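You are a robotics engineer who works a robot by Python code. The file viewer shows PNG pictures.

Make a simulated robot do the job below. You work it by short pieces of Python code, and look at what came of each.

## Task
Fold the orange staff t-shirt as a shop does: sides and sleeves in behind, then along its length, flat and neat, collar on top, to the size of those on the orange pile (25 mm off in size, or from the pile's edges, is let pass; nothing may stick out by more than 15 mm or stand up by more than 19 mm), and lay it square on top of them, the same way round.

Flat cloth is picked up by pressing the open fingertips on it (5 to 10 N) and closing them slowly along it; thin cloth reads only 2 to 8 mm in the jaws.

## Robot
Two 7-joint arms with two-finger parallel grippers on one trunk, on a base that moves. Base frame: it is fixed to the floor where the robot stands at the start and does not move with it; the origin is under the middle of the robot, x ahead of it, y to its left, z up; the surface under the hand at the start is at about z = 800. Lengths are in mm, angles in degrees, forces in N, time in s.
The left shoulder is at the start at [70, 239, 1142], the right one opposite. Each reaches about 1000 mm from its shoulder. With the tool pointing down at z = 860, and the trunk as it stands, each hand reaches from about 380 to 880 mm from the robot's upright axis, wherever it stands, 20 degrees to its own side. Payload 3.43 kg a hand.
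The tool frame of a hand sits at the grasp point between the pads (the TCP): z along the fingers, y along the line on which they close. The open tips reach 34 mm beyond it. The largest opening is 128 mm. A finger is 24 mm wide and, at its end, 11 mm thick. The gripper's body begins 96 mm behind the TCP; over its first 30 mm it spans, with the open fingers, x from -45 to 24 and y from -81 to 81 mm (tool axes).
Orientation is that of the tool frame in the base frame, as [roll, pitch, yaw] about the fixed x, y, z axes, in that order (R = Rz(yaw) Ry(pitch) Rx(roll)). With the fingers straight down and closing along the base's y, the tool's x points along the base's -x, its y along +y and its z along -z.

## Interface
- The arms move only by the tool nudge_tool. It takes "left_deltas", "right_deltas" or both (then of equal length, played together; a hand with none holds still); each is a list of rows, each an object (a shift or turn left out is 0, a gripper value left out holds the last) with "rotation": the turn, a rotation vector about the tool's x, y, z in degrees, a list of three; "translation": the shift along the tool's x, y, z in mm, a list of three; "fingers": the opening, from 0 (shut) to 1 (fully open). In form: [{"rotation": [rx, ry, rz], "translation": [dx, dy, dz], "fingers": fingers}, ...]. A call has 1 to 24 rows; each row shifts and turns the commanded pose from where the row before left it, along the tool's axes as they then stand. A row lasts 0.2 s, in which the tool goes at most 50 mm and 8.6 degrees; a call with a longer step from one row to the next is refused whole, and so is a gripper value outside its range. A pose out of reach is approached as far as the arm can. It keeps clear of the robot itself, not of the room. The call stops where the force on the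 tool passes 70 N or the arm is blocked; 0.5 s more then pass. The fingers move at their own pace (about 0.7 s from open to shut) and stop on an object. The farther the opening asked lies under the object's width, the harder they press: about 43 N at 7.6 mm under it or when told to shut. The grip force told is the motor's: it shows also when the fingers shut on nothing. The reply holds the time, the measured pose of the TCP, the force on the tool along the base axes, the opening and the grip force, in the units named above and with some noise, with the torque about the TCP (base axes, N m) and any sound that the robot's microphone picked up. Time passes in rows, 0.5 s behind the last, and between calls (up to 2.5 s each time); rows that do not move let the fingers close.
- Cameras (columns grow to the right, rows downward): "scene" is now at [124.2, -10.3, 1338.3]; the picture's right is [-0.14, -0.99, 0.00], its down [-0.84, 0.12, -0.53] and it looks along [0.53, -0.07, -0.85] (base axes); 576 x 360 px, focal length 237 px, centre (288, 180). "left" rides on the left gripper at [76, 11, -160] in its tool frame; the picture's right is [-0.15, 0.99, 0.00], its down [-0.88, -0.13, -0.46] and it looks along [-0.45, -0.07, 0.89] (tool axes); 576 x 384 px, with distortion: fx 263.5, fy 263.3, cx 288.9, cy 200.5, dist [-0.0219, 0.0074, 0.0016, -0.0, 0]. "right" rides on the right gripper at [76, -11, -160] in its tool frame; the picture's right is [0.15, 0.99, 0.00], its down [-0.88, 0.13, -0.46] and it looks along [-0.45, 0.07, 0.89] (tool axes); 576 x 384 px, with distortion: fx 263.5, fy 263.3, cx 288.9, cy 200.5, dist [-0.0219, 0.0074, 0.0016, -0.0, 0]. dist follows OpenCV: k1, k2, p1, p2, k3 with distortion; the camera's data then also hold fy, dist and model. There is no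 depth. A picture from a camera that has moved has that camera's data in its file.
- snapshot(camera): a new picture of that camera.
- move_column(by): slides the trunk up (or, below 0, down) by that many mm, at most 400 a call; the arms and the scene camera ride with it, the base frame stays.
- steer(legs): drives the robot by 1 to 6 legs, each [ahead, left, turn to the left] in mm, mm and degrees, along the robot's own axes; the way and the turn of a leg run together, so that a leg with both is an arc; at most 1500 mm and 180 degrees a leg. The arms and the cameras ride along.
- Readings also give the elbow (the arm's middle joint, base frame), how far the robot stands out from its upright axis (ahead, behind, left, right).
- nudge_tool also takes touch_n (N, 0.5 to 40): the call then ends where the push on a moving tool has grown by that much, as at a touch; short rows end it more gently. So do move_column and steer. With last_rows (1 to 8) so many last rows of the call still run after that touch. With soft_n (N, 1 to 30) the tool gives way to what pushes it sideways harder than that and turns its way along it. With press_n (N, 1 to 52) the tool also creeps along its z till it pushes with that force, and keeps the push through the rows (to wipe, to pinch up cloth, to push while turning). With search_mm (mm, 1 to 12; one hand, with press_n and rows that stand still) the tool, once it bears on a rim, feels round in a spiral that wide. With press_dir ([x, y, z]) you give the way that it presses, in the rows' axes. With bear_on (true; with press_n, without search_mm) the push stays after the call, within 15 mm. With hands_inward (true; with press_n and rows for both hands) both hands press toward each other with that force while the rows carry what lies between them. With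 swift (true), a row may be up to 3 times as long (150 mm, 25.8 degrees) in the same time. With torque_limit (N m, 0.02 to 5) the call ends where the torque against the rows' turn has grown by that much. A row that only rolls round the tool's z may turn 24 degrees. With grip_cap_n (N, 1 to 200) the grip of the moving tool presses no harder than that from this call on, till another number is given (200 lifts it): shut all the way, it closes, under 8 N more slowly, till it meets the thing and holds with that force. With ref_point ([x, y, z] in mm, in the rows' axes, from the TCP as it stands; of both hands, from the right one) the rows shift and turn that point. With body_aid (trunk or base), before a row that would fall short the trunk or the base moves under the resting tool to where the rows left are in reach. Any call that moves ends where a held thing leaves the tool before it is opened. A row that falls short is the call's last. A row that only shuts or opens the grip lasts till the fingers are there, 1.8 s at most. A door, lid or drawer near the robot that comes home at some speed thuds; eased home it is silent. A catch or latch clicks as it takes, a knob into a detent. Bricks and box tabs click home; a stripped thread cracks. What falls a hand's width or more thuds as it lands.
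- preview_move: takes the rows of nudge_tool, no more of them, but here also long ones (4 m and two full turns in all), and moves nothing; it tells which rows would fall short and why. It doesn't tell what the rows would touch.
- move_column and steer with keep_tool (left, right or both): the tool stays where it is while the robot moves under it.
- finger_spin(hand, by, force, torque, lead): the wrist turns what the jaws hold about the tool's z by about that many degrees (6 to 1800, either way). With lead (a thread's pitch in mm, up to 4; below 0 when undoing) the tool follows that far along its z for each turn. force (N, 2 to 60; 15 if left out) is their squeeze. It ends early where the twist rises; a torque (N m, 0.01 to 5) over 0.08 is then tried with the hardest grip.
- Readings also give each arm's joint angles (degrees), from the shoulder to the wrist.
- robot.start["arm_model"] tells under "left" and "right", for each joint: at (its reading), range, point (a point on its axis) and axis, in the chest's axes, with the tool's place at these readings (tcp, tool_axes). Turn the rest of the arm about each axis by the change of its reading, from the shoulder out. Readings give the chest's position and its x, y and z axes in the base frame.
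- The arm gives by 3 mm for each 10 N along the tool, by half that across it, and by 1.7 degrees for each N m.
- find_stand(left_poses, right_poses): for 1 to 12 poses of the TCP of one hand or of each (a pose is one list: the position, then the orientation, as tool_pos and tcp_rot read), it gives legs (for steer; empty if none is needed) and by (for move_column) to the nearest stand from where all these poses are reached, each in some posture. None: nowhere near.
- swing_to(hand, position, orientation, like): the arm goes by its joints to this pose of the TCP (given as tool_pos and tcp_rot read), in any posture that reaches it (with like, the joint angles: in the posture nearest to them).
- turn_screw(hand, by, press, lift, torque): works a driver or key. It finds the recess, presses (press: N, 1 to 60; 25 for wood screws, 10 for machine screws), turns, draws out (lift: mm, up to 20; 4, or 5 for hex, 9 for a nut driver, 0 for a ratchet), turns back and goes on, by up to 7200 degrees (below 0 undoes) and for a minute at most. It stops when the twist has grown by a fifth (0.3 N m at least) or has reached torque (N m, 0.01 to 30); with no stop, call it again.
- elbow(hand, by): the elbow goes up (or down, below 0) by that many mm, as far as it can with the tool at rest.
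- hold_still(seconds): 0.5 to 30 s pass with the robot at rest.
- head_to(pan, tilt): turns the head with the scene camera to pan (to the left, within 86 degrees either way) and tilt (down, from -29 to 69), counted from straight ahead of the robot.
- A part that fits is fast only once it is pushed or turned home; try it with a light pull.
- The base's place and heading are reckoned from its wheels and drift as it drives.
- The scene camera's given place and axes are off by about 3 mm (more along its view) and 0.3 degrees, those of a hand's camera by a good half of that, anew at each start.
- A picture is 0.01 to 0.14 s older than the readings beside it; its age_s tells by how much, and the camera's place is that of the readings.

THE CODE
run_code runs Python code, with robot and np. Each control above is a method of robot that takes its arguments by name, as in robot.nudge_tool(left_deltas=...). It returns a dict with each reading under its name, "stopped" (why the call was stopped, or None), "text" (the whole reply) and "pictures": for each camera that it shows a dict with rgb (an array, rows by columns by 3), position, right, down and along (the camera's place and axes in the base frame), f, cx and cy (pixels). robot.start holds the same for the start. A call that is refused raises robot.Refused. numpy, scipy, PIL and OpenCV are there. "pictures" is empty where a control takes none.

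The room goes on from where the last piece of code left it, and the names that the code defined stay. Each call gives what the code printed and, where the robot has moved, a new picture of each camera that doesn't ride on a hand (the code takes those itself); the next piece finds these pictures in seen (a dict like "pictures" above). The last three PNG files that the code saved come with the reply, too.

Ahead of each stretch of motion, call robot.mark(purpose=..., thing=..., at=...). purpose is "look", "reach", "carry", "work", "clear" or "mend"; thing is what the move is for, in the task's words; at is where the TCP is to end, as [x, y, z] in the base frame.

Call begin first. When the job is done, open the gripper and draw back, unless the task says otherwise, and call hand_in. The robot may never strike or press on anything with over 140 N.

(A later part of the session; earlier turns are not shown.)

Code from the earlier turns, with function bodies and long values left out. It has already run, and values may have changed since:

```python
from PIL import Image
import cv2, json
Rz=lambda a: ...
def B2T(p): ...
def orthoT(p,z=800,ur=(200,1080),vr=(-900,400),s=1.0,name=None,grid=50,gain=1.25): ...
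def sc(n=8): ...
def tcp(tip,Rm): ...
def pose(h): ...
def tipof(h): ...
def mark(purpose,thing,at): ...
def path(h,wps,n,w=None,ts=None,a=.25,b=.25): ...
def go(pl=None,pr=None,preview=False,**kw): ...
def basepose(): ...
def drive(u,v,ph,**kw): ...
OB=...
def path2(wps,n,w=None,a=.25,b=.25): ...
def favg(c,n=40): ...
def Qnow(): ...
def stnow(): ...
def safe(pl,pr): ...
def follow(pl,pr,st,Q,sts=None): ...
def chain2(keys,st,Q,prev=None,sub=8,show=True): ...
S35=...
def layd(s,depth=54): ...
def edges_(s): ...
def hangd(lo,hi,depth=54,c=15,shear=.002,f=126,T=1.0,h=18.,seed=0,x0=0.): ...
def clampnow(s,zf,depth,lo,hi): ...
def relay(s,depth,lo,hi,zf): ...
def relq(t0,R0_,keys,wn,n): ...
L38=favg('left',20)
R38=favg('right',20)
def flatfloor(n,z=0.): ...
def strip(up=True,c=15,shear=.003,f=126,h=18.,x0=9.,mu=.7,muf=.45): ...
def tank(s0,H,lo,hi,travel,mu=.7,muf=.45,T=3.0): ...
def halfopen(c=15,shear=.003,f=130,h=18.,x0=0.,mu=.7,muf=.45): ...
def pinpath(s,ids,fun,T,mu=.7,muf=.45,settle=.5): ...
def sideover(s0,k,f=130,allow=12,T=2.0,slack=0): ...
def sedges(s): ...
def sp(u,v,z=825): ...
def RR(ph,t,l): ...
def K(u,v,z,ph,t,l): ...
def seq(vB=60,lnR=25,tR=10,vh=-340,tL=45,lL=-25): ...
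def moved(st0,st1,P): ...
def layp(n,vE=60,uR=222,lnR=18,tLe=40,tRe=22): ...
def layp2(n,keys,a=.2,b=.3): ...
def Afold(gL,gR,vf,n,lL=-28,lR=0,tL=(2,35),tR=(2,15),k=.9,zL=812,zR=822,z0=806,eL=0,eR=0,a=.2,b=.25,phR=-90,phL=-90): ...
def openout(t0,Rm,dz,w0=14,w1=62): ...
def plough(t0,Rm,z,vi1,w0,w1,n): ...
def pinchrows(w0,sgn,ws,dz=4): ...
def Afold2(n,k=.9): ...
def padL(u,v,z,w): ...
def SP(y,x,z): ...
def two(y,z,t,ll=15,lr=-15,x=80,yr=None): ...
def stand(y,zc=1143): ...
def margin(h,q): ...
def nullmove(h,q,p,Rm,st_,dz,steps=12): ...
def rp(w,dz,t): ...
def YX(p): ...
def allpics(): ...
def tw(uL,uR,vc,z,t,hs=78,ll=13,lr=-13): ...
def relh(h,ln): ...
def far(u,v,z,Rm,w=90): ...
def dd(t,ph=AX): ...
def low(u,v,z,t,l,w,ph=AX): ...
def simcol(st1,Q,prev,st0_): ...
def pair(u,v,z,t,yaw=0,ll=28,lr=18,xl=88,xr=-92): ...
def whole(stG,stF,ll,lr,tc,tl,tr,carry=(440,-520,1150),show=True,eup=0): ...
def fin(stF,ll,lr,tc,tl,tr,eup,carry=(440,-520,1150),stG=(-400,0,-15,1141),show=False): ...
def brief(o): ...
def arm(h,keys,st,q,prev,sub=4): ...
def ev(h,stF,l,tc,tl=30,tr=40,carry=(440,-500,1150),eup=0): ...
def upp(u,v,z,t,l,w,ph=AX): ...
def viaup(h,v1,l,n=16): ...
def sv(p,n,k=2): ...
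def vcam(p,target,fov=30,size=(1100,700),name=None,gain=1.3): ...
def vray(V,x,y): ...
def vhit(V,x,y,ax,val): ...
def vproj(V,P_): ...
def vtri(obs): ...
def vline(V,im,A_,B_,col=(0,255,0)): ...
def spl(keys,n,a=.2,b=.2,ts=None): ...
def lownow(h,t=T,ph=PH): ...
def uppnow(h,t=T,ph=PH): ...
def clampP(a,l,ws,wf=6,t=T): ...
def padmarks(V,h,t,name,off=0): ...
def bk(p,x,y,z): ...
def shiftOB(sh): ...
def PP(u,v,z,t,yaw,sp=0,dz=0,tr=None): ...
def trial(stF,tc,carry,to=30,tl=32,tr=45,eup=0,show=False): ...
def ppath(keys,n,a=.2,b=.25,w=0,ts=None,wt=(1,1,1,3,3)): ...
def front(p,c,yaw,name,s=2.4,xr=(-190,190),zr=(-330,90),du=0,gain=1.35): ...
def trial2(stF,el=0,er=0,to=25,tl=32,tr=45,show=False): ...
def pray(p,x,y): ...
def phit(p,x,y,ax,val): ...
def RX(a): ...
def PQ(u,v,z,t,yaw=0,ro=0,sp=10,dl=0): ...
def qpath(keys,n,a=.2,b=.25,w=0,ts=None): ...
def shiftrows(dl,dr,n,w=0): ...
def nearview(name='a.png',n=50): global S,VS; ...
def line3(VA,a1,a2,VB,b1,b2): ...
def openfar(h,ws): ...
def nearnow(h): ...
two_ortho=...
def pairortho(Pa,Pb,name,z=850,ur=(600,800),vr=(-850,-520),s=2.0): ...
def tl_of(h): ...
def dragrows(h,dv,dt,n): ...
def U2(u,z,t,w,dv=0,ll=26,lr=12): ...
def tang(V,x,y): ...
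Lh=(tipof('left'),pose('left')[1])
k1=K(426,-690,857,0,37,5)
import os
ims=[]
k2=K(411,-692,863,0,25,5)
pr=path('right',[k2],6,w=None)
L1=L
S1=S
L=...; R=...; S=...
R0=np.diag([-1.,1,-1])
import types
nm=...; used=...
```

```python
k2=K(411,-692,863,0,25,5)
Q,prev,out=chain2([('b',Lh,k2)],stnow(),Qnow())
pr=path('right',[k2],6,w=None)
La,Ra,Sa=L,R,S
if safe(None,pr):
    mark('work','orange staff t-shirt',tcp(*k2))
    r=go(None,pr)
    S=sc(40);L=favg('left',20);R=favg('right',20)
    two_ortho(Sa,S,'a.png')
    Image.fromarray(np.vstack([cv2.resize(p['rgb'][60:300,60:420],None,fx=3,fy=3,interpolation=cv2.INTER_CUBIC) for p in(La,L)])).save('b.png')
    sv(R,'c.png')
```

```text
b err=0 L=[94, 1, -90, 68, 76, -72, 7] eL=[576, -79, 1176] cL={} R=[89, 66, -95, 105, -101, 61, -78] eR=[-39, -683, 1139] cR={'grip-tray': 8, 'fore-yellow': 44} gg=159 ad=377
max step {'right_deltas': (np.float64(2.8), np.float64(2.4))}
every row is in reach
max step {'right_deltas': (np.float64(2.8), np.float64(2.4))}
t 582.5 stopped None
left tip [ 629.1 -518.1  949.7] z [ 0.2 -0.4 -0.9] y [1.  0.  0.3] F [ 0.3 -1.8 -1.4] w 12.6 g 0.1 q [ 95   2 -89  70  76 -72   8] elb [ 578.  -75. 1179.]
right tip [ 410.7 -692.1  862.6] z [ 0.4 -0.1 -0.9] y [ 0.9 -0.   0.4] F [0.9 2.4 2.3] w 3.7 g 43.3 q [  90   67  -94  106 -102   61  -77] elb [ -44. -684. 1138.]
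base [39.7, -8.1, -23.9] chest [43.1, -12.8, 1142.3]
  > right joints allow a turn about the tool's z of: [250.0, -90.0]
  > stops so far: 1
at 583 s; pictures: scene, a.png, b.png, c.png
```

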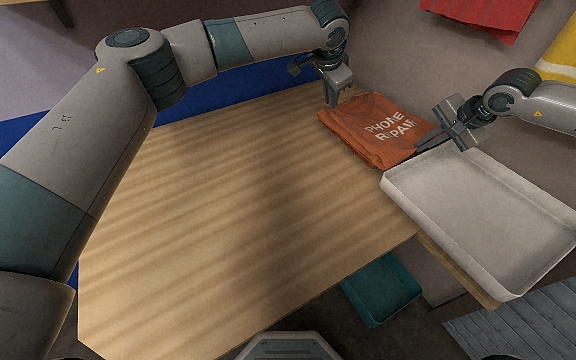

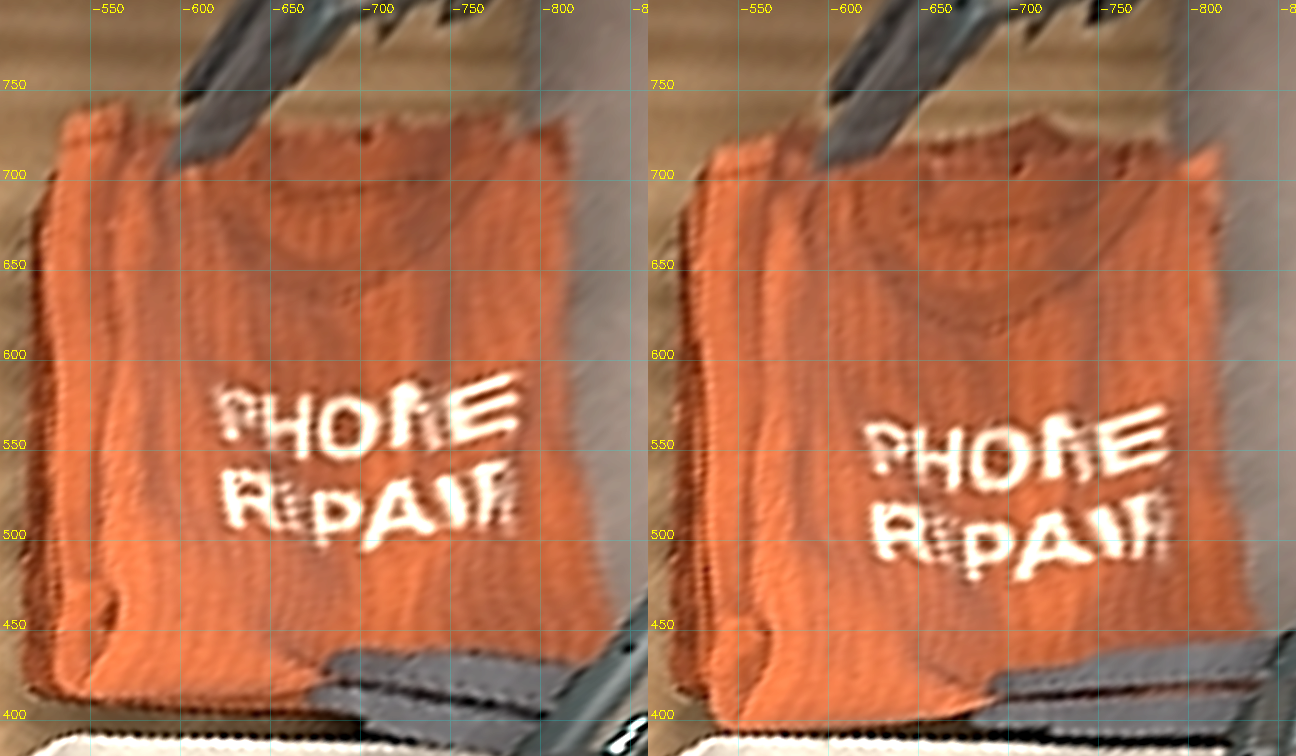

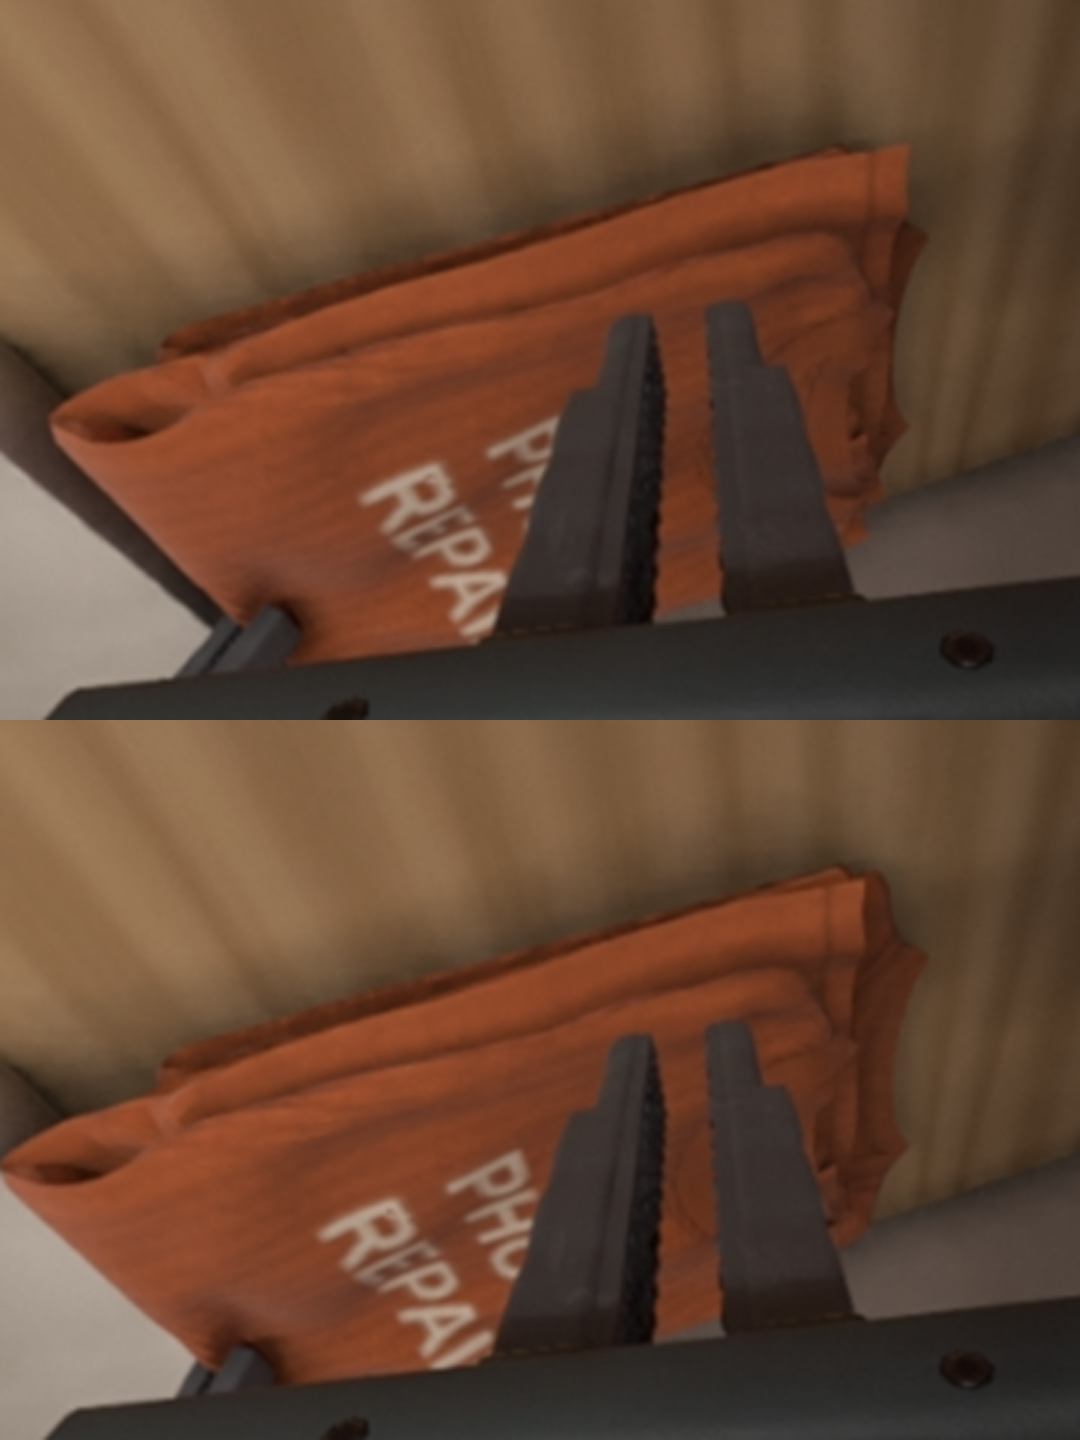

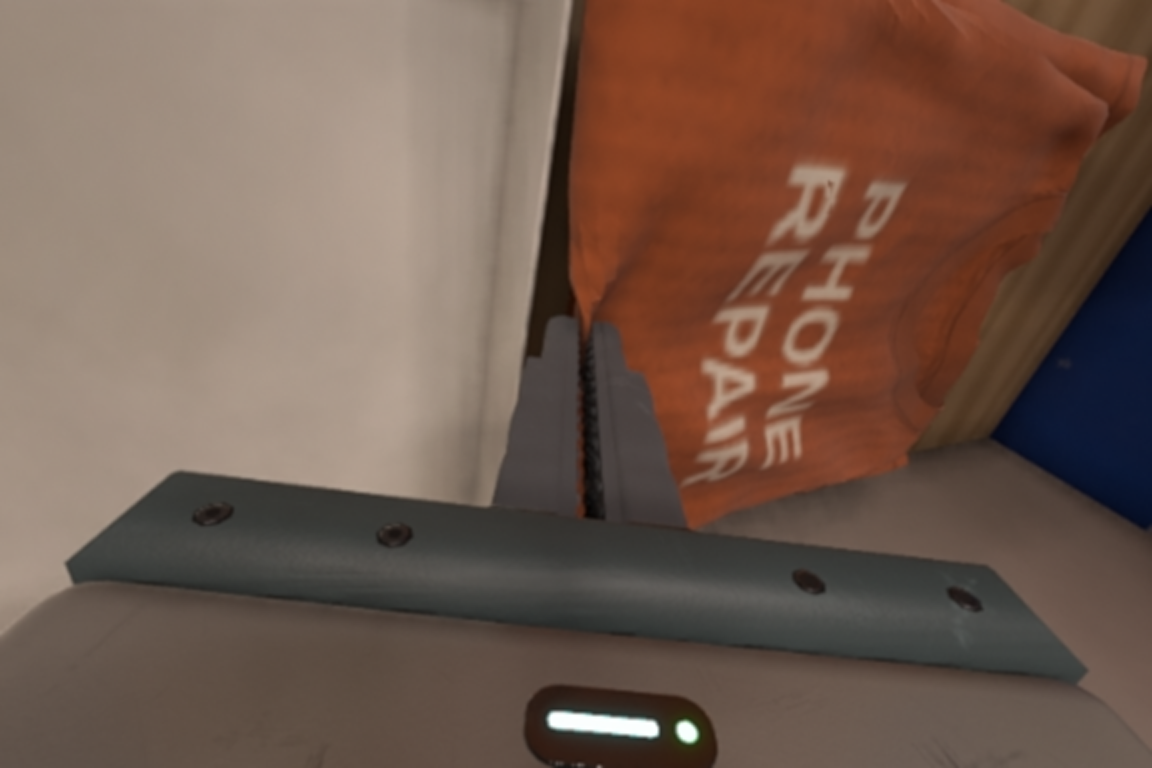

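```python
Lh=(tipof('left'),pose('left')[1])
a1=K(408,-693,895,0,24,5);a2=K(500,-712,935,0,22,7);a3=K(610,-730,935,0,20,8)
Q,prev,out=chain2([('a1',Lh,a1),('a2',Lh,a2),('a3',Lh,a3)],stnow(),Qnow())
for t in(8,15,22,30):
    print('tilt',t)
    chain2([('pinch',Lh,K(715,-700,848,0,t,5)),('pull',Lh,K(765,-692,862,0,t+3,5))],stnow(),Q,prev)
```

```text
a1 err=0 L=[94, 1, -90, 68, 76, -72, 7] eL=[576, -79, 1176] cL={} R=[92, 66, -94, 105, -98, 65, -79] eR=[-39, -683, 1150] cR={'fore-yellow': 44, 'grip-tray': 11} gg=156 ad=370
a2 err=0 L=[94, 1, -90, 68, 76, -72, 7] eL=[576, -79, 1176] cL={} R=[96, 53, -93, 88, -96, 71, -82] eR=[62, -674, 1170] cR={'fore-yellow': 42, 'elbow-yellow': 27, 'grip-yellow': 40, 'upper-yellow': 30, 'grip-red': 43} gg=96 ad=310
a3 err=0 L=[94, 1, -90, 68, 76, -72, 7] eL=[576, -79, 1176] cL={} R=[94, 35, -92, 60, -93, 72, -93] eR=[187, -628, 1172] cR={'grip-red': 29, 'wrist-red': 31, 'elbow-yellow': 35, 'upper-yellow': 38, 'fore-red': 36} gg=91 ad=279
tilt 8
pinch err=807 L=[94, 1, -90, 68, 76, -72, 7] eL=[576, -79, 1176] cL={} R=[91, -23, -87, 2, -83, 83, -172] eR=[407, -277, 1150] cR={'grip-red': 33, 'wrist-red': 34, 'fore-red': 38, 'fore-shelf': -14, 'fore-bin': 8} gg=72 ad=17
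pull err=800 L=[94, 1, -90, 68, 76, -72, 7] eL=[576, -79, 1176] cL={} R=[88, -4, -93, 15, -83, 76, -126] eR=[376, -414, 1126] cR={'fore-shelf': 42} gg=71 ad=34
tilt 15
pinch err=574 L=[94, 1, -90, 68, 76, -72, 7] eL=[576, -79, 1176] cL={} R=[86, -17, -88, 2, -80, 73, -148] eR=[402, -318, 1119] cR={'grip-red': 33, 'wrist-red': 35, 'fore-red': 38} gg=67 ad=81
pull err=824 L=[94, 1, -90, 68, 76, -72, 7] eL=[576, -79, 1176] cL={} R=[95, -23, -83, 2, -78, 84, -172] eR=[406, -276, 1179] cR={'fore-shelf': -4, 'fore-bin': 18} gg=66 ad=12
tilt 22
pinch err=0 L=[94, 1, -90, 68, 76, -72, 7] eL=[576, -79, 1176] cL={} R=[86, 12, -88, 20, -88, 65, -113] eR=[317, -517, 1117] cR={'grip-red': 33, 'wrist-red': 35, 'fore-red': 38} gg=65 ad=222
pull err=923 L=[94, 1, -90, 68, 76, -72, 7] eL=[576, -79, 1176] cL={} R=[93, -23, -85, 2, -76, 89, -172] eR=[406, -276, 1169] cR={'fore-shelf': -48, 'fore-bin': -35} gg=61 ad=15
tilt 30
pinch err=0 L=[94, 1, -90, 68, 76, -72, 7] eL=[576, -79, 1176] cL={} R=[84, 23, -89, 42, -92, 56, -100] eR=[258, -578, 1106] cR={'grip-red': 33, 'wrist-red': 35, 'fore-red': 38} gg=61 ad=265
pull err=0 L=[94, 1, -90, 68, 76, -72, 7] eL=[576, -79, 1176] cL={} R=[85, 11, -84, 20, -88, 55, -113] eR=[319, -514, 1109] cR={} gg=53 ad=220
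at 583 s; pictures: none, as the robot has not moved
```

```python
print(stnow()); print(basepose())
print(OB)
```

```text
(np.float64(38.52785663884048), np.float64(-12.542099617566254), -30.4, 1142.3)
(np.float64(38.52785663884048), np.float64(-12.542099617566254), -30.4)
{'shelf': ([678, -880, 1247], [1020, 212, 1271]), 'bin': ([694, -735, 1270], [982, -305, 1390]), 'red': ([385, -850, 1150], [630, -777, 1282]), 'yellow': ([36, -830, 1030], [315, -772, 1282]), 'rail': ([10, -880, 1255], [680, -790, 1290]), 'wall': ([-1000, -1000, 0], [1020, -868, 2500]), 'tray': ([10, -865, 800], [395, -525, 849]), 'red2': ([388, -860, 1125], [630, -820, 1282])}
at 583 s; pictures: none, as the robot has not moved
```

```python
st_a=stnow()
def back(k,s0,s1):
    "pose at stand s0 that rides along to pose k at stand s1"
    Rr=Rz(s0[2]-s1[2]);p=Rr@(k[0]-[s1[0],s1[1],0])+[s0[0],s0[1],0];return (p,Rr@k[1])
def plan(st_b,tl=10,show=True):
    hl=K(690,-592,920,0,tl+2,24);hr=K(690,-785,920,0,tl+2,14)
    pl_,pr_2=back(hl,st_a,st_b),back(hr,st_a,st_b)
    print(st_b,'pre',pl_[0].round(),pr_2[0].round())
    Q,prev,out=chain2([('a1',Lh,a1),('a2',K(622,-545,935,-3,14,23),K(490,-725,925,-3,20,9)),('pre',pl_,pr_2)],st_a,Qnow(),show=show)
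    Q,prev,out=chain2([('hov',hl,hr),('pinch',K(702,-592,848,0,tl,24),K(702,-788,848,0,tl,14)),('pull',K(750,-582,860,0,tl+8,24),K(750,-790,860,0,tl+8,14))],st_b,Q,(hl,hr),show=show)
plan((60,-115,-23,1142.3),8)
plan((60,-100,-25,1142.3),8)
```

```text
(60, -115, -23, 1142.3) pre [ 602. -567.  920.] [ 577. -758.  920.]
a1 err=0 L=[94, 1, -90, 68, 76, -72, 7] eL=[576, -79, 1176] cL={} R=[92, 66, -94, 105, -98, 65, -79] eR=[-39, -683, 1150] cR={'fore-yellow': 44, 'grip-tray': 11} gg=156 ad=370
a2 err=0 L=[92, -2, -89, 62, 77, -69, 1] eL=[564, -99, 1163] cL={} R=[95, 52, -94, 88, -99, 72, -79] eR=[63, -674, 1170] cR={'fore-yellow': 42, 'elbow-yellow': 27, 'grip-tray': 44, 'grip-yellow': 40, 'upper-yellow': 30, 'grip-red': 38} gg=83 ad=293
pre err=0 L=[90, -5, -87, 56, 81, -68, -7] eL=[551, -115, 1147] cL={} R=[95, 31, -97, 55, -98, 80, -87] eR=[210, -614, 1177] cR={'grip-red': 23, 'wrist-red': 32, 'elbow-yellow': 36, 'upper-yellow': 39, 'fore-red': 41} gg=66 ad=237
hov err=0 L=[90, -5, -87, 56, 81, -68, -7] eL=[581, -151, 1147] cL={'wrist-shelf': 42, 'fore-shelf': 41} R=[95, 31, -97, 55, -98, 80, -87] eR=[308, -689, 1177] cR={'wrist-shelf': 29, 'fore-shelf': 28, 'grip-red': 32, 'wrist-red': 6, 'fore-red': 11, 'fore-yellow': 34, 'elbow-yellow': 17, 'upper-yellow': 20, 'grip-red2': 40, 'wrist-red2': 41} gg=66 ad=237
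pinch err=0 L=[84, -6, -88, 51, 81, -64, -11] eL=[575, -157, 1104] cL={} R=[90, 27, -98, 46, -98, 76, -90] eR=[333, -668, 1138] cR={'wrist-shelf': 36, 'fore-shelf': 35, 'grip-red': 42, 'wrist-red': 8, 'fore-red': 11, 'fore-yellow': 36, 'elbow-yellow': 19, 'upper-yellow': 22, 'grip-red2': 43, 'wrist-red2': 43} gg=66 ad=238
pull err=0 L=[86, -5, -90, 50, 76, -61, -12] eL=[581, -150, 1113] cL={} R=[89, 24, -96, 40, -99, 69, -92] eR=[348, -652, 1135] cR={'wrist-red': 30, 'fore-red': 22, 'elbow-yellow': 43} gg=70 ad=240
(60, -100, -25, 1142.3) pre [ 619. -562.  920.] [ 601. -754.  920.]
a1 err=0 L=[94, 1, -90, 68, 76, -72, 7] eL=[576, -79, 1176] cL={} R=[92, 66, -94, 105, -98, 65, -79] eR=[-39, -683, 1150] cR={'fore-yellow': 44, 'grip-tray': 11} gg=156 ad=370
a2 err=0 L=[92, -2, -89, 62, 77, -69, 1] eL=[564, -99, 1163] cL={} R=[95, 52, -94, 88, -99, 72, -79] eR=[63, -674, 1170] cR={'fore-yellow': 42, 'elbow-yellow': 27, 'grip-tray': 44, 'grip-yellow': 40, 'upper-yellow': 30, 'grip-red': 38} gg=83 ad=293
pre err=0 L=[90, -4, -87, 55, 81, -68, -6] eL=[554, -112, 1147] cL={} R=[95, 27, -97, 48, -97, 79, -92] eR=[236, -596, 1175] cR={'grip-red': 28, 'wrist-red': 35, 'elbow-yellow': 37, 'upper-yellow': 40, 'fore-red': 44} gg=66 ad=235
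hov err=0 L=[90, -4, -87, 55, 81, -68, -6] eL=[582, -151, 1147] cL={'wrist-shelf': 42, 'fore-shelf': 41} R=[95, 27, -97, 48, -97, 79, -92] eR=[311, -663, 1175] cR={'wrist-shelf': 29, 'fore-shelf': 28, 'grip-red': 32, 'wrist-red': 6, 'fore-red': 11, 'elbow-yellow': 44, 'grip-red2': 40, 'wrist-red2': 41} gg=66 ad=235
pinch err=0 L=[84, -5, -88, 49, 81, -64, -11] eL=[576, -157, 1104] cL={} R=[89, 22, -97, 37, -97, 75, -96] eR=[340, -636, 1134] cR={'wrist-shelf': 36, 'fore-shelf': 35, 'grip-red': 42, 'wrist-red': 8, 'fore-red': 11, 'grip-red2': 43, 'wrist-red2': 43} gg=66 ad=234
pull err=0 L=[86, -4, -90, 49, 76, -61, -12] eL=[582, -150, 1113] cL={} R=[88, 18, -95, 29, -97, 68, -99] eR=[359, -613, 1131] cR={'wrist-red': 30, 'fore-red': 25} gg=70 ad=235
at 583 s; pictures: none, as the robot has not moved
```

```python
st_b=(60,-100,-25,1142.3)
hl=K(685,-580,920,0,11,26);hr=K(685,-772,920,0,11,16)
pl_,pr_2=back(hl,st_a,st_b),back(hr,st_a,st_b)
t0=tipof('right');Rr=pose('right')[1]
rel=[(t0+[-.5,0,.5],Rr,10),(t0+[-1.5,0,2],Rr,15),(t0+[-2,0,4],Rr,16)]
n=14
pr=rel+path2([(t0+[-2,0,4],Rr),K(410,-694,897,0,24,6),K(490,-722,922,-2,19,10),pr_2],n,w=None,a=.2,b=.3)
ws=[10,15,16]+[16,16]+list(np.linspace(18,44,n-2))
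pr=[(a,b,w) for (a,b,_),w in zip(pr,ws)]
pl=[(Lh[0],Lh[1],None)]*3+path2([Lh,pl_],n,w=None,a=.3,b=.3)
pl=[(a,b,None if i<5 else w) for i,((a,b,_),w) in enumerate(zip(pl,ws))]
print(follow(pl,pr,st_a,Qnow())[1])
if safe(pl,pr):
    mark('clear','orange staff t-shirt',tcp(*pr_2))
    go(pl,pr)
    S=sc(40);L=favg('left',20);R=favg('right',20)
    orthoT(S,858,(360,820),(-880,-480),2.2,'a.png',gain=1.7)
    sv(L,'b.png');sv(R,'c.png')
```

```text
{'err': 0, 'L': [90, -1, -87, 63, 79, -66, -2], 'eL': [571, -89, 1145], 'cL': {}, 'R': [95, 29, -97, 56, -100, 79, -85], 'eR': [222, -606, 1177], 'cR': {'fore-yellow': 43, 'grip-tray': 7, 'elbow-yellow': 28, 'upper-yellow': 31, 'grip-yellow': 42, 'grip-red': 44}, 'gg': 62, 'ad': 236}
max step {'left_deltas': (np.float64(3.9), np.float64(0.8)), 'right_deltas': (np.float64(25.3), np.float64(2.0))}
every row is in reach
max step {'left_deltas': (np.float64(3.9), np.float64(0.8)), 'right_deltas': (np.float64(25.3), np.float64(2.0))}
t 587.5 stopped None
left tip [ 615.8 -550.9  919.5] z [ 0.1 -0.5 -0.9] y [ 1.  -0.1  0.2] F [ 0.3 -1.5 -0.9] w 43.7 g 0.2 q [ 90   0 -87  64  78 -66  -1] elb [ 572.  -87. 1148.]
right tip [ 598.1 -740.1  919.1] z [ 0.1 -0.3 -0.9] y [ 1.  -0.1  0.2] F [0.1 1.7 1.9] w 44.0 g 0.0 q [  96   30  -97   58 -101   80  -84] elb [ 217. -610. 1179.]
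base [39.7, -8.1, -23.9] chest [44.4, -12.5, 1142.7]
  > left joints allow a turn about the tool's z of: [170.0, -180.0]
  > right joints allow a turn about the tool's z of: [260.0, -80.0]
  > stops so far: 1
at 587 s; pictures: scene, a.png, b.png, c.png
```

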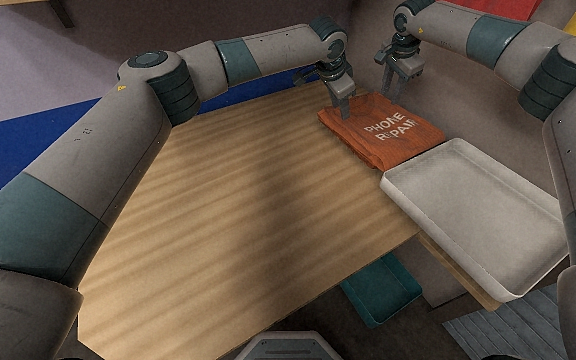

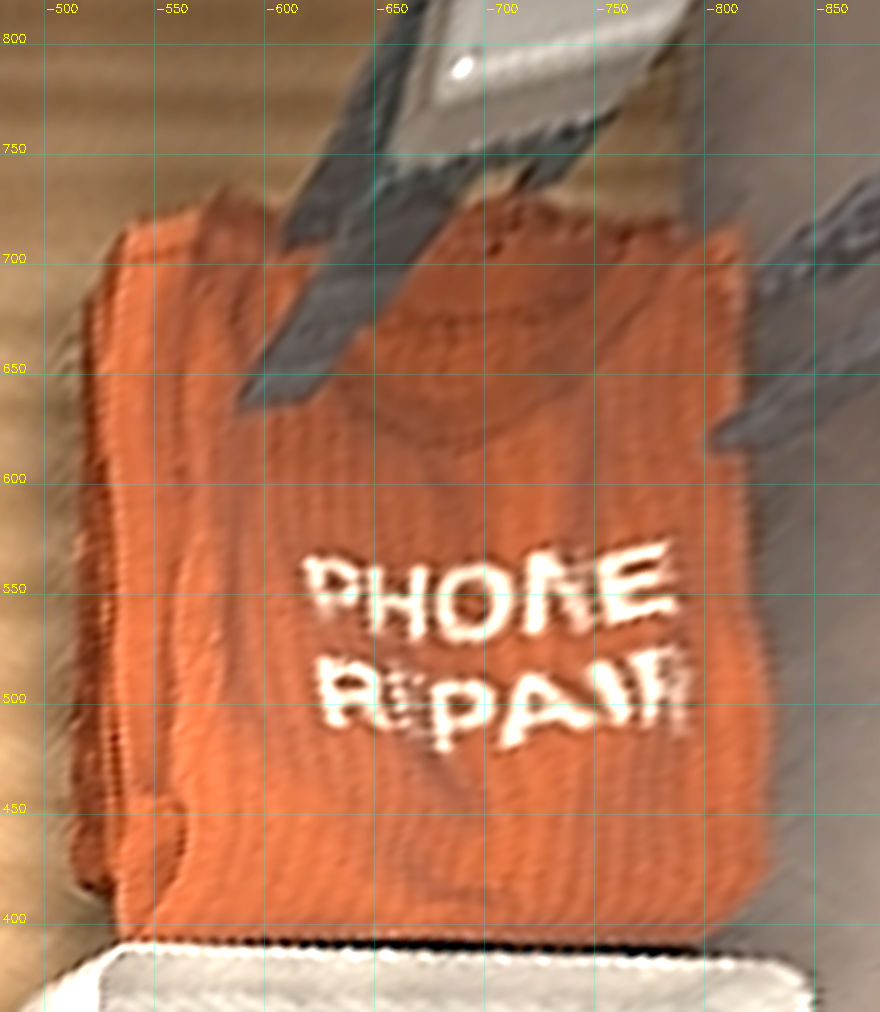

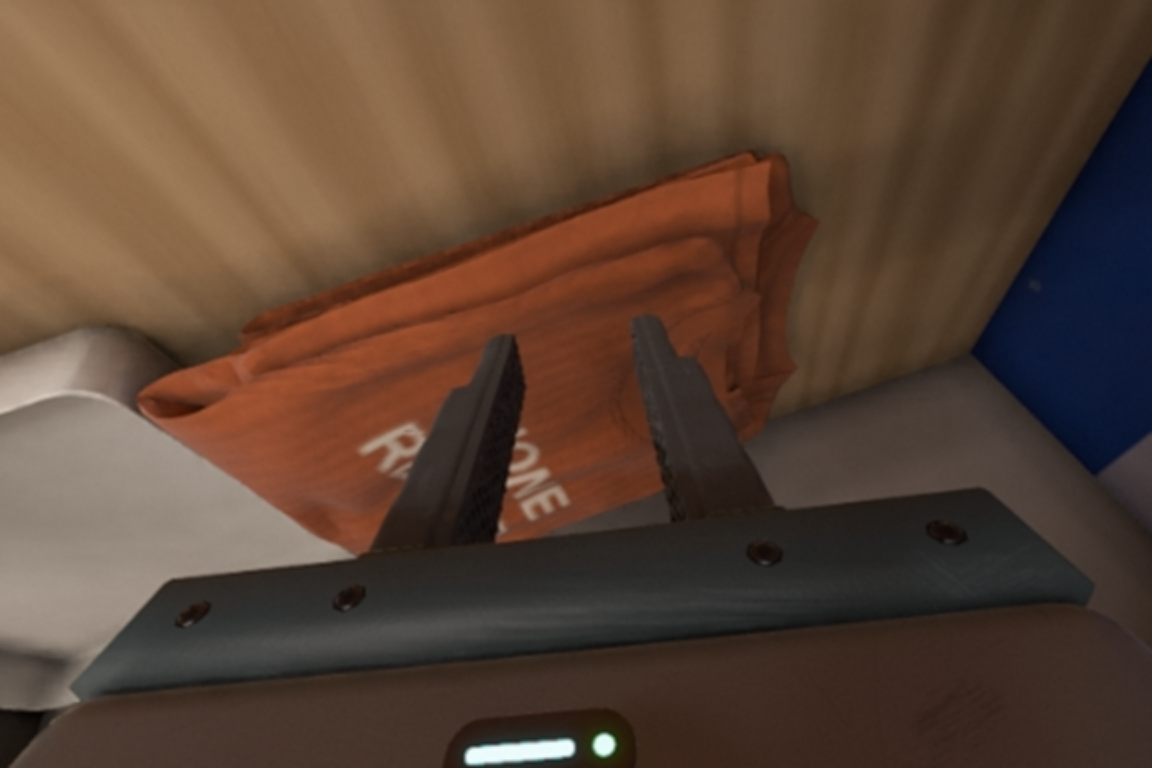

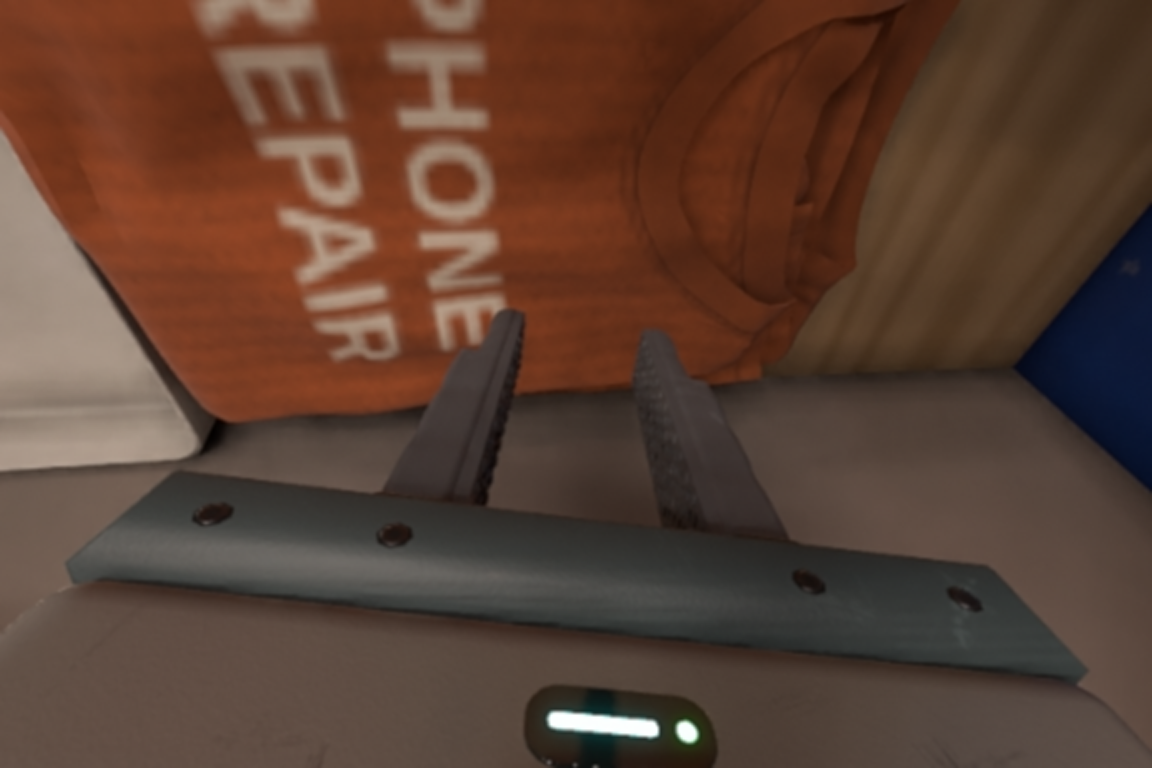

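```python
Lb,Rb_,Sb=L,R,S
im=pairortho(L,R,'a.png',z=855,ur=(600,800),vr=(-860,-520),s=2.2)
VL=vcam(L,(705,-610,852),36,(1200,800),'b.png',gain=2.0)
VR=vcam(R,(705,-750,852),50,(1200,800),'c.png',gain=2.2)
print(B2T(L['position']),B2T(R['position']))
```

```text
[ 614.  -397.6 1060.5] [ 568.3 -610.1 1078.7]
at 587 s; pictures: a.png, b.png, c.png
```

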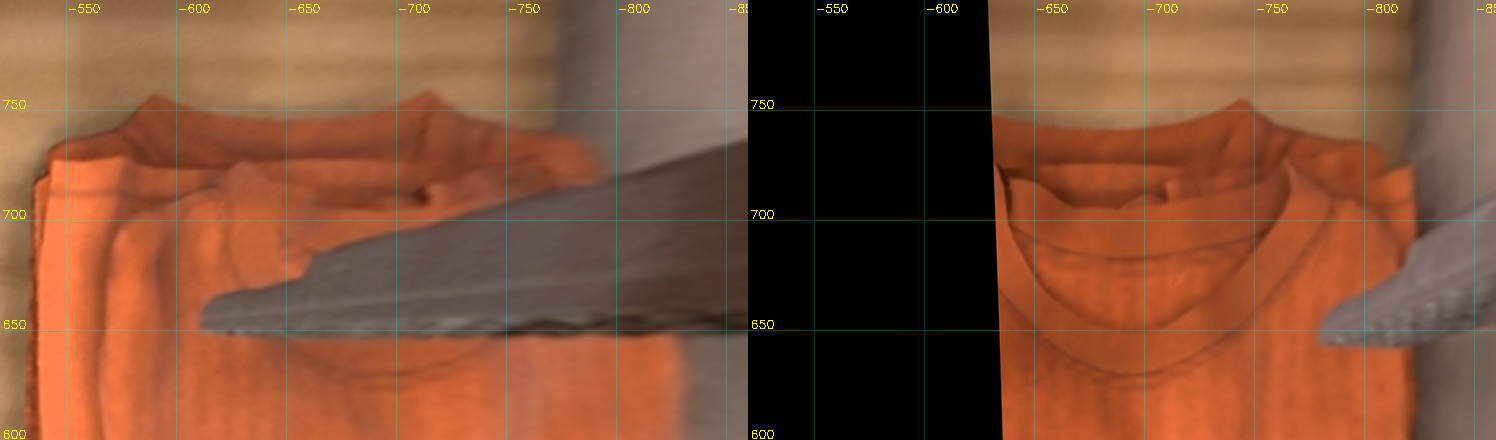

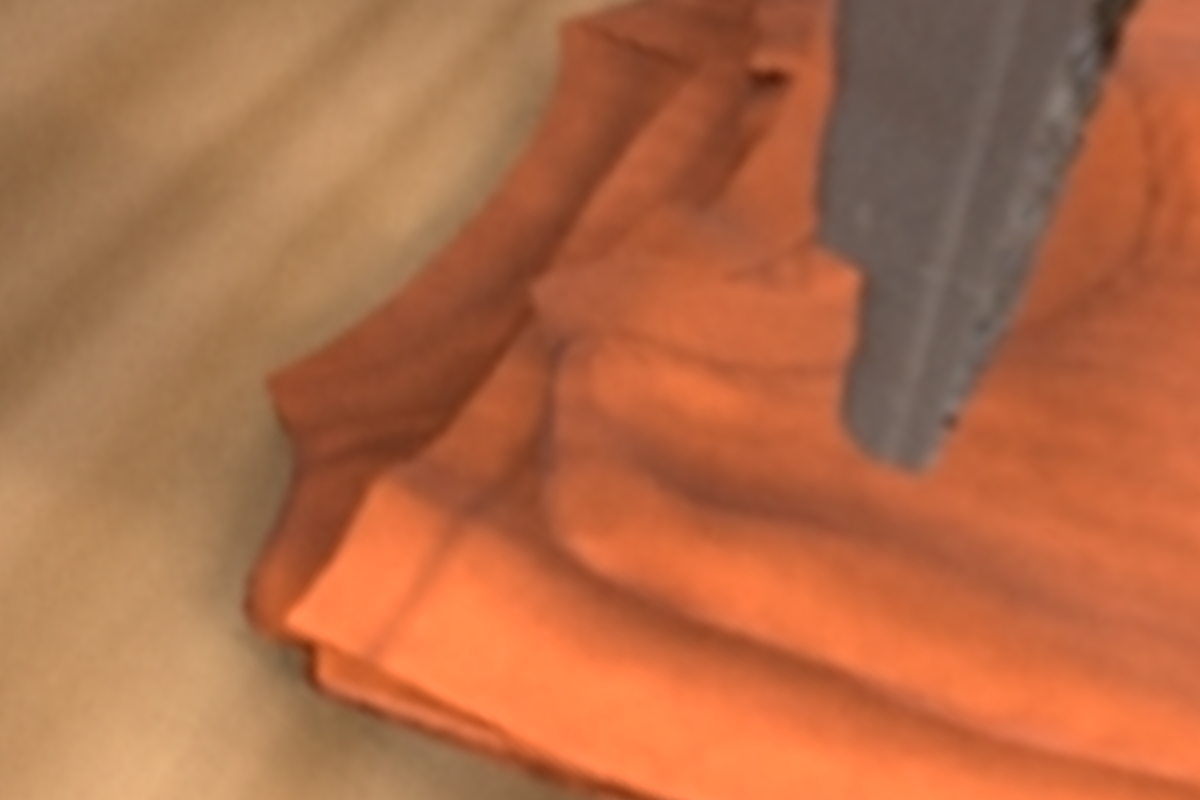

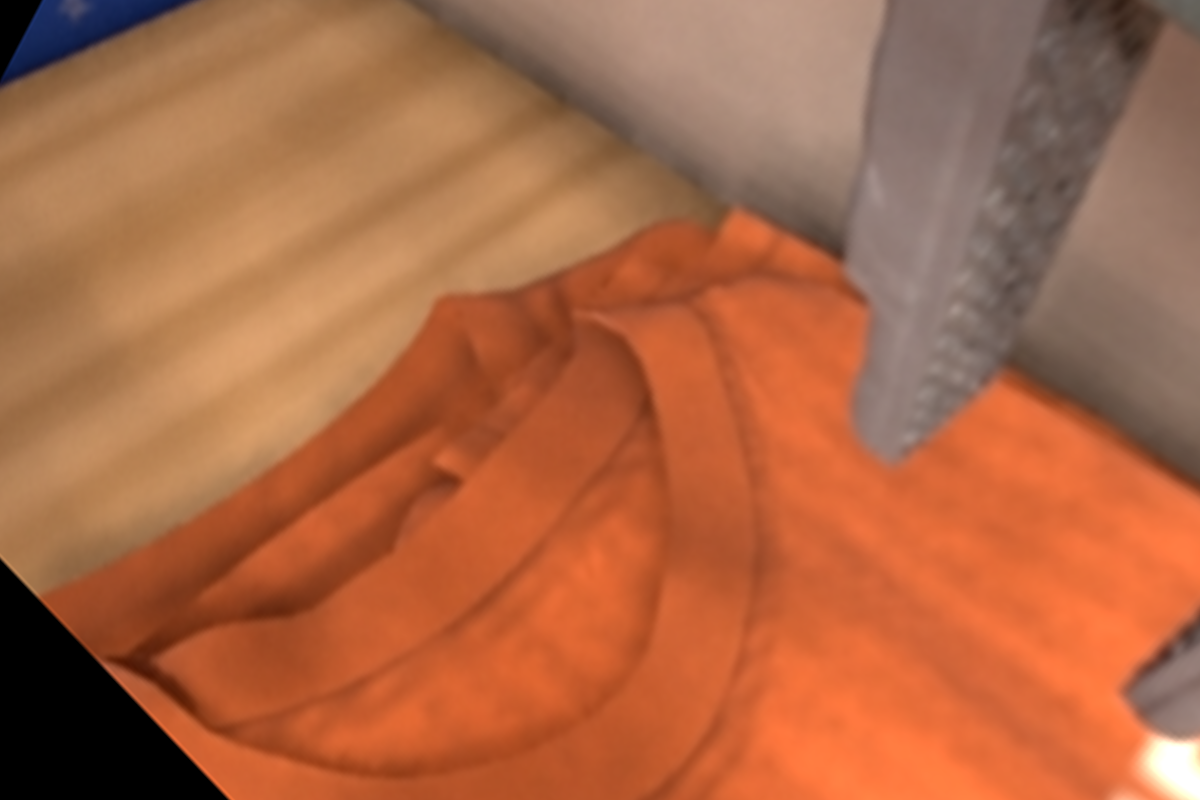

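```python
# clearance along the ride
Ql=Qnow();kl=(tipof('left'),pose('left')[1]);kr=(tipof('right'),pose('right')[1]);st_a=stnow()
sts=[tuple(np.array(st_a)+(np.array(st_b)-np.array(st_a))*f) for f in np.linspace(0,1,7)]
print(follow([back(kl,s,st_a) for s in sts],[back(kr,s,st_a) for s in sts],None,Ql,sts)[1])
mark('reach','orange staff t-shirt',tcp(*hr))
r=drive(60,-100,-25)
print(stnow())
S=sc(40);L=favg('left',20);R=favg('right',20)
im=pairortho(L,R,'a.png',z=855,ur=(600,800),vr=(-860,-520),s=2.2)
sv(L,'b.png');sv(R,'c.png')
```

```text
{'err': 0, 'L': [90, -1, -87, 62, 79, -66, -2], 'eL': [596, -129, 1145], 'cL': {}, 'R': [95, 29, -97, 55, -100, 79, -85], 'eR': [300, -672, 1176], 'cR': {'grip-red': 38, 'wrist-red': 25, 'fore-red': 32, 'wrist-shelf': 36, 'fore-shelf': 35, 'elbow-yellow': 34, 'upper-yellow': 37}, 'gg': 59, 'ad': 232}
t 589.6 stopped None
left tip [ 685.1 -583.6  919.1] z [ 0.2 -0.4 -0.9] y [ 1.  -0.   0.2] F [ 0.8 -2.1 -1. ] w 43.7 g 0.1 q [ 90   0 -87  64  78 -66  -1] elb [ 598. -125. 1148.]
right tip [ 684.7 -773.7  918.7] z [ 0.2 -0.3 -0.9] y [ 1.  -0.   0.2] F [0.5 1.7 2.3] w 44.0 g 0.0 q [  96   30  -97   58 -101   80  -84] elb [ 294. -679. 1179.]
base [71.5, -96.4, -18.5] chest [76.4, -97.3, 1142.7]
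  > stops so far: 1
(np.float64(60.1275978736498), np.float64(-103.87435667162836), -25.0, 1142.7)
at 590 s; pictures: scene, a.png, b.png, c.png
```

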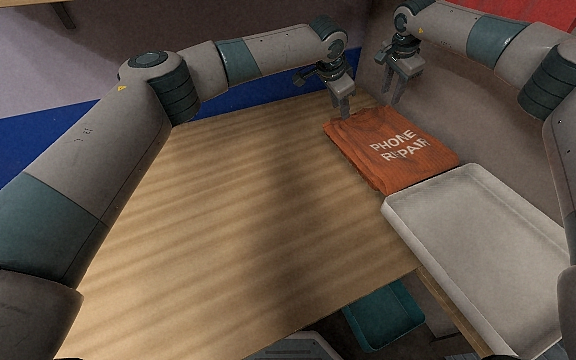

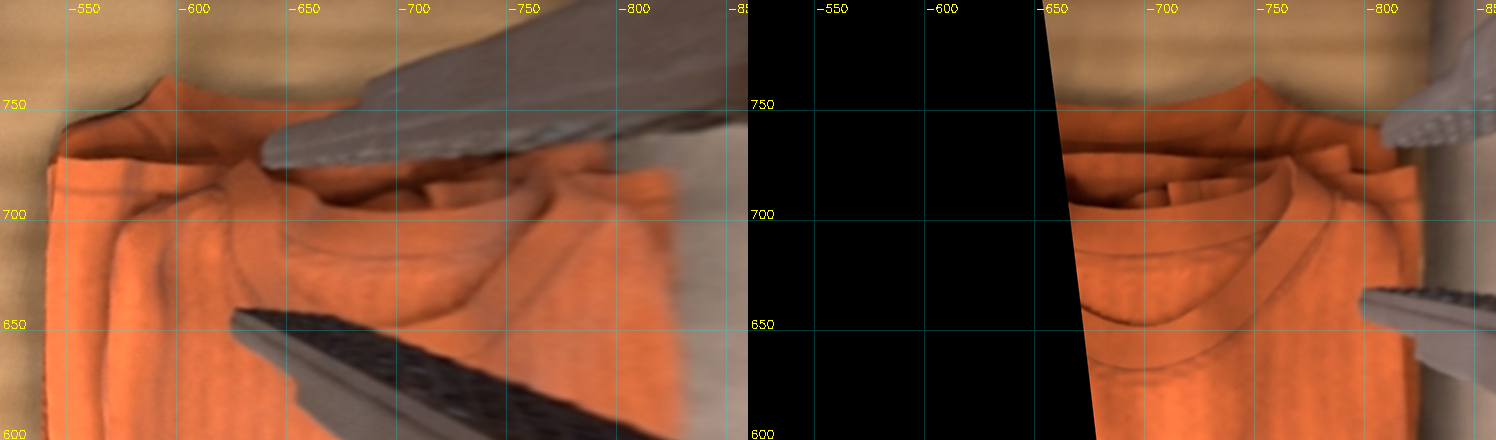

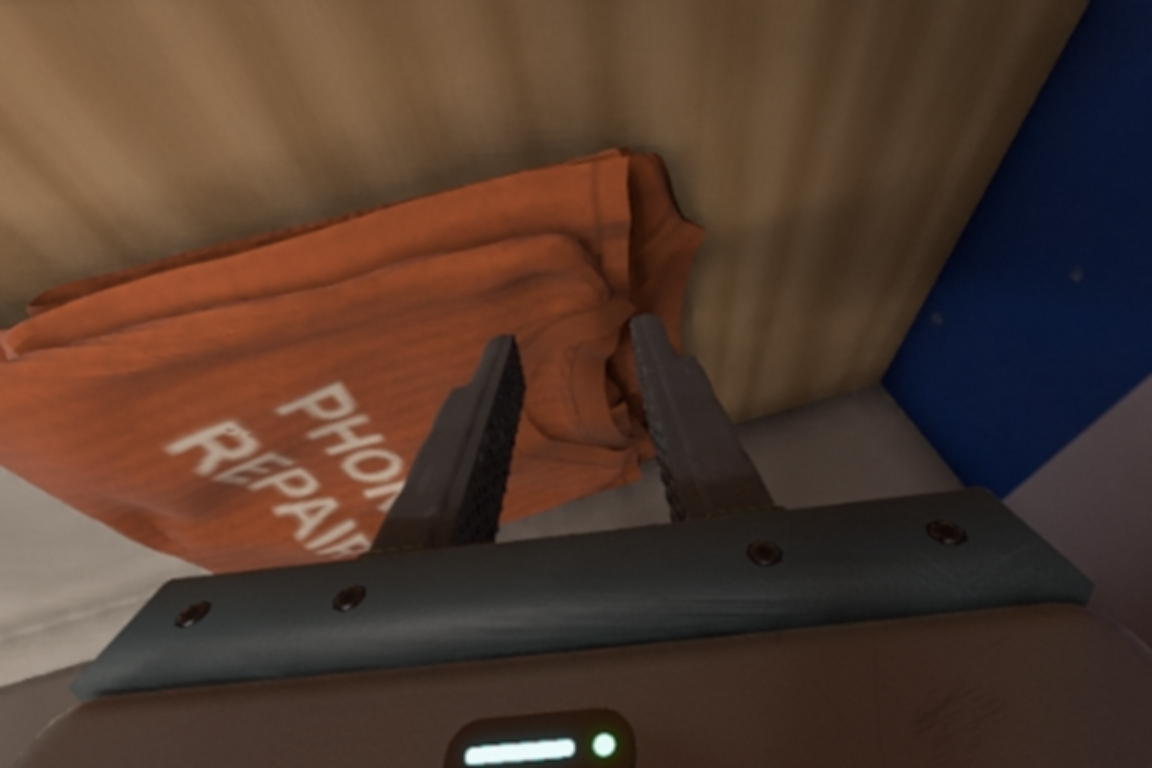

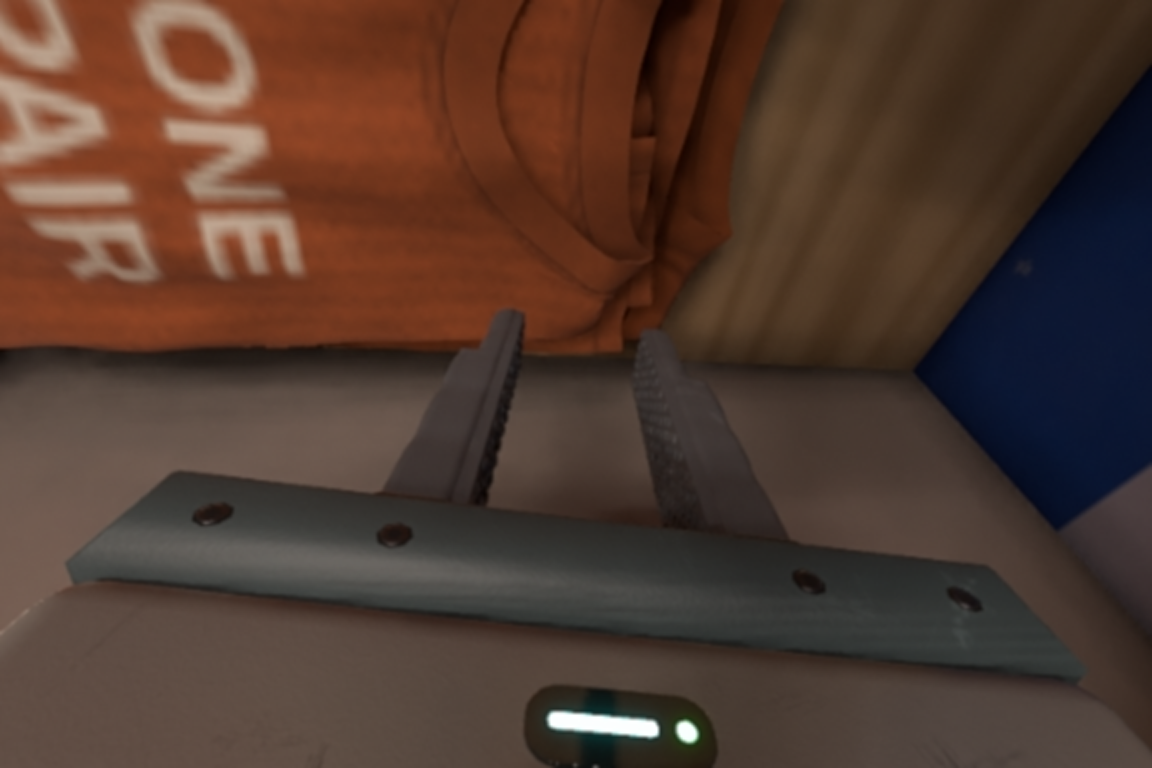

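```python
Lc,Rc,Sc=L,R,S
V1=vcam(Lb,(705,-595,852),26,(750,700),gain=2.1);V2=vcam(Lc,(705,-595,852),26,(750,700),gain=2.1)
Image.fromarray(np.hstack([V1['im'],V2['im']])).save('a.png')
V3=vcam(Rb_,(705,-785,852),24,(750,700),gain=2.3);V4=vcam(Rc,(705,-785,852),24,(750,700),gain=2.3)
Image.fromarray(np.hstack([V3['im'],V4['im']])).save('b.png')
V5=vcam(Lc,(705,-785,852),16,(750,700),gain=2.1);V6=vcam(Sc,(620,-690,852),26,(1100,700),gain=1.8)
Image.fromarray(np.hstack([V5['im'],V6['im']])).save('c.png')
```

```text
at 590 s; pictures: a.png, b.png, c.png
```

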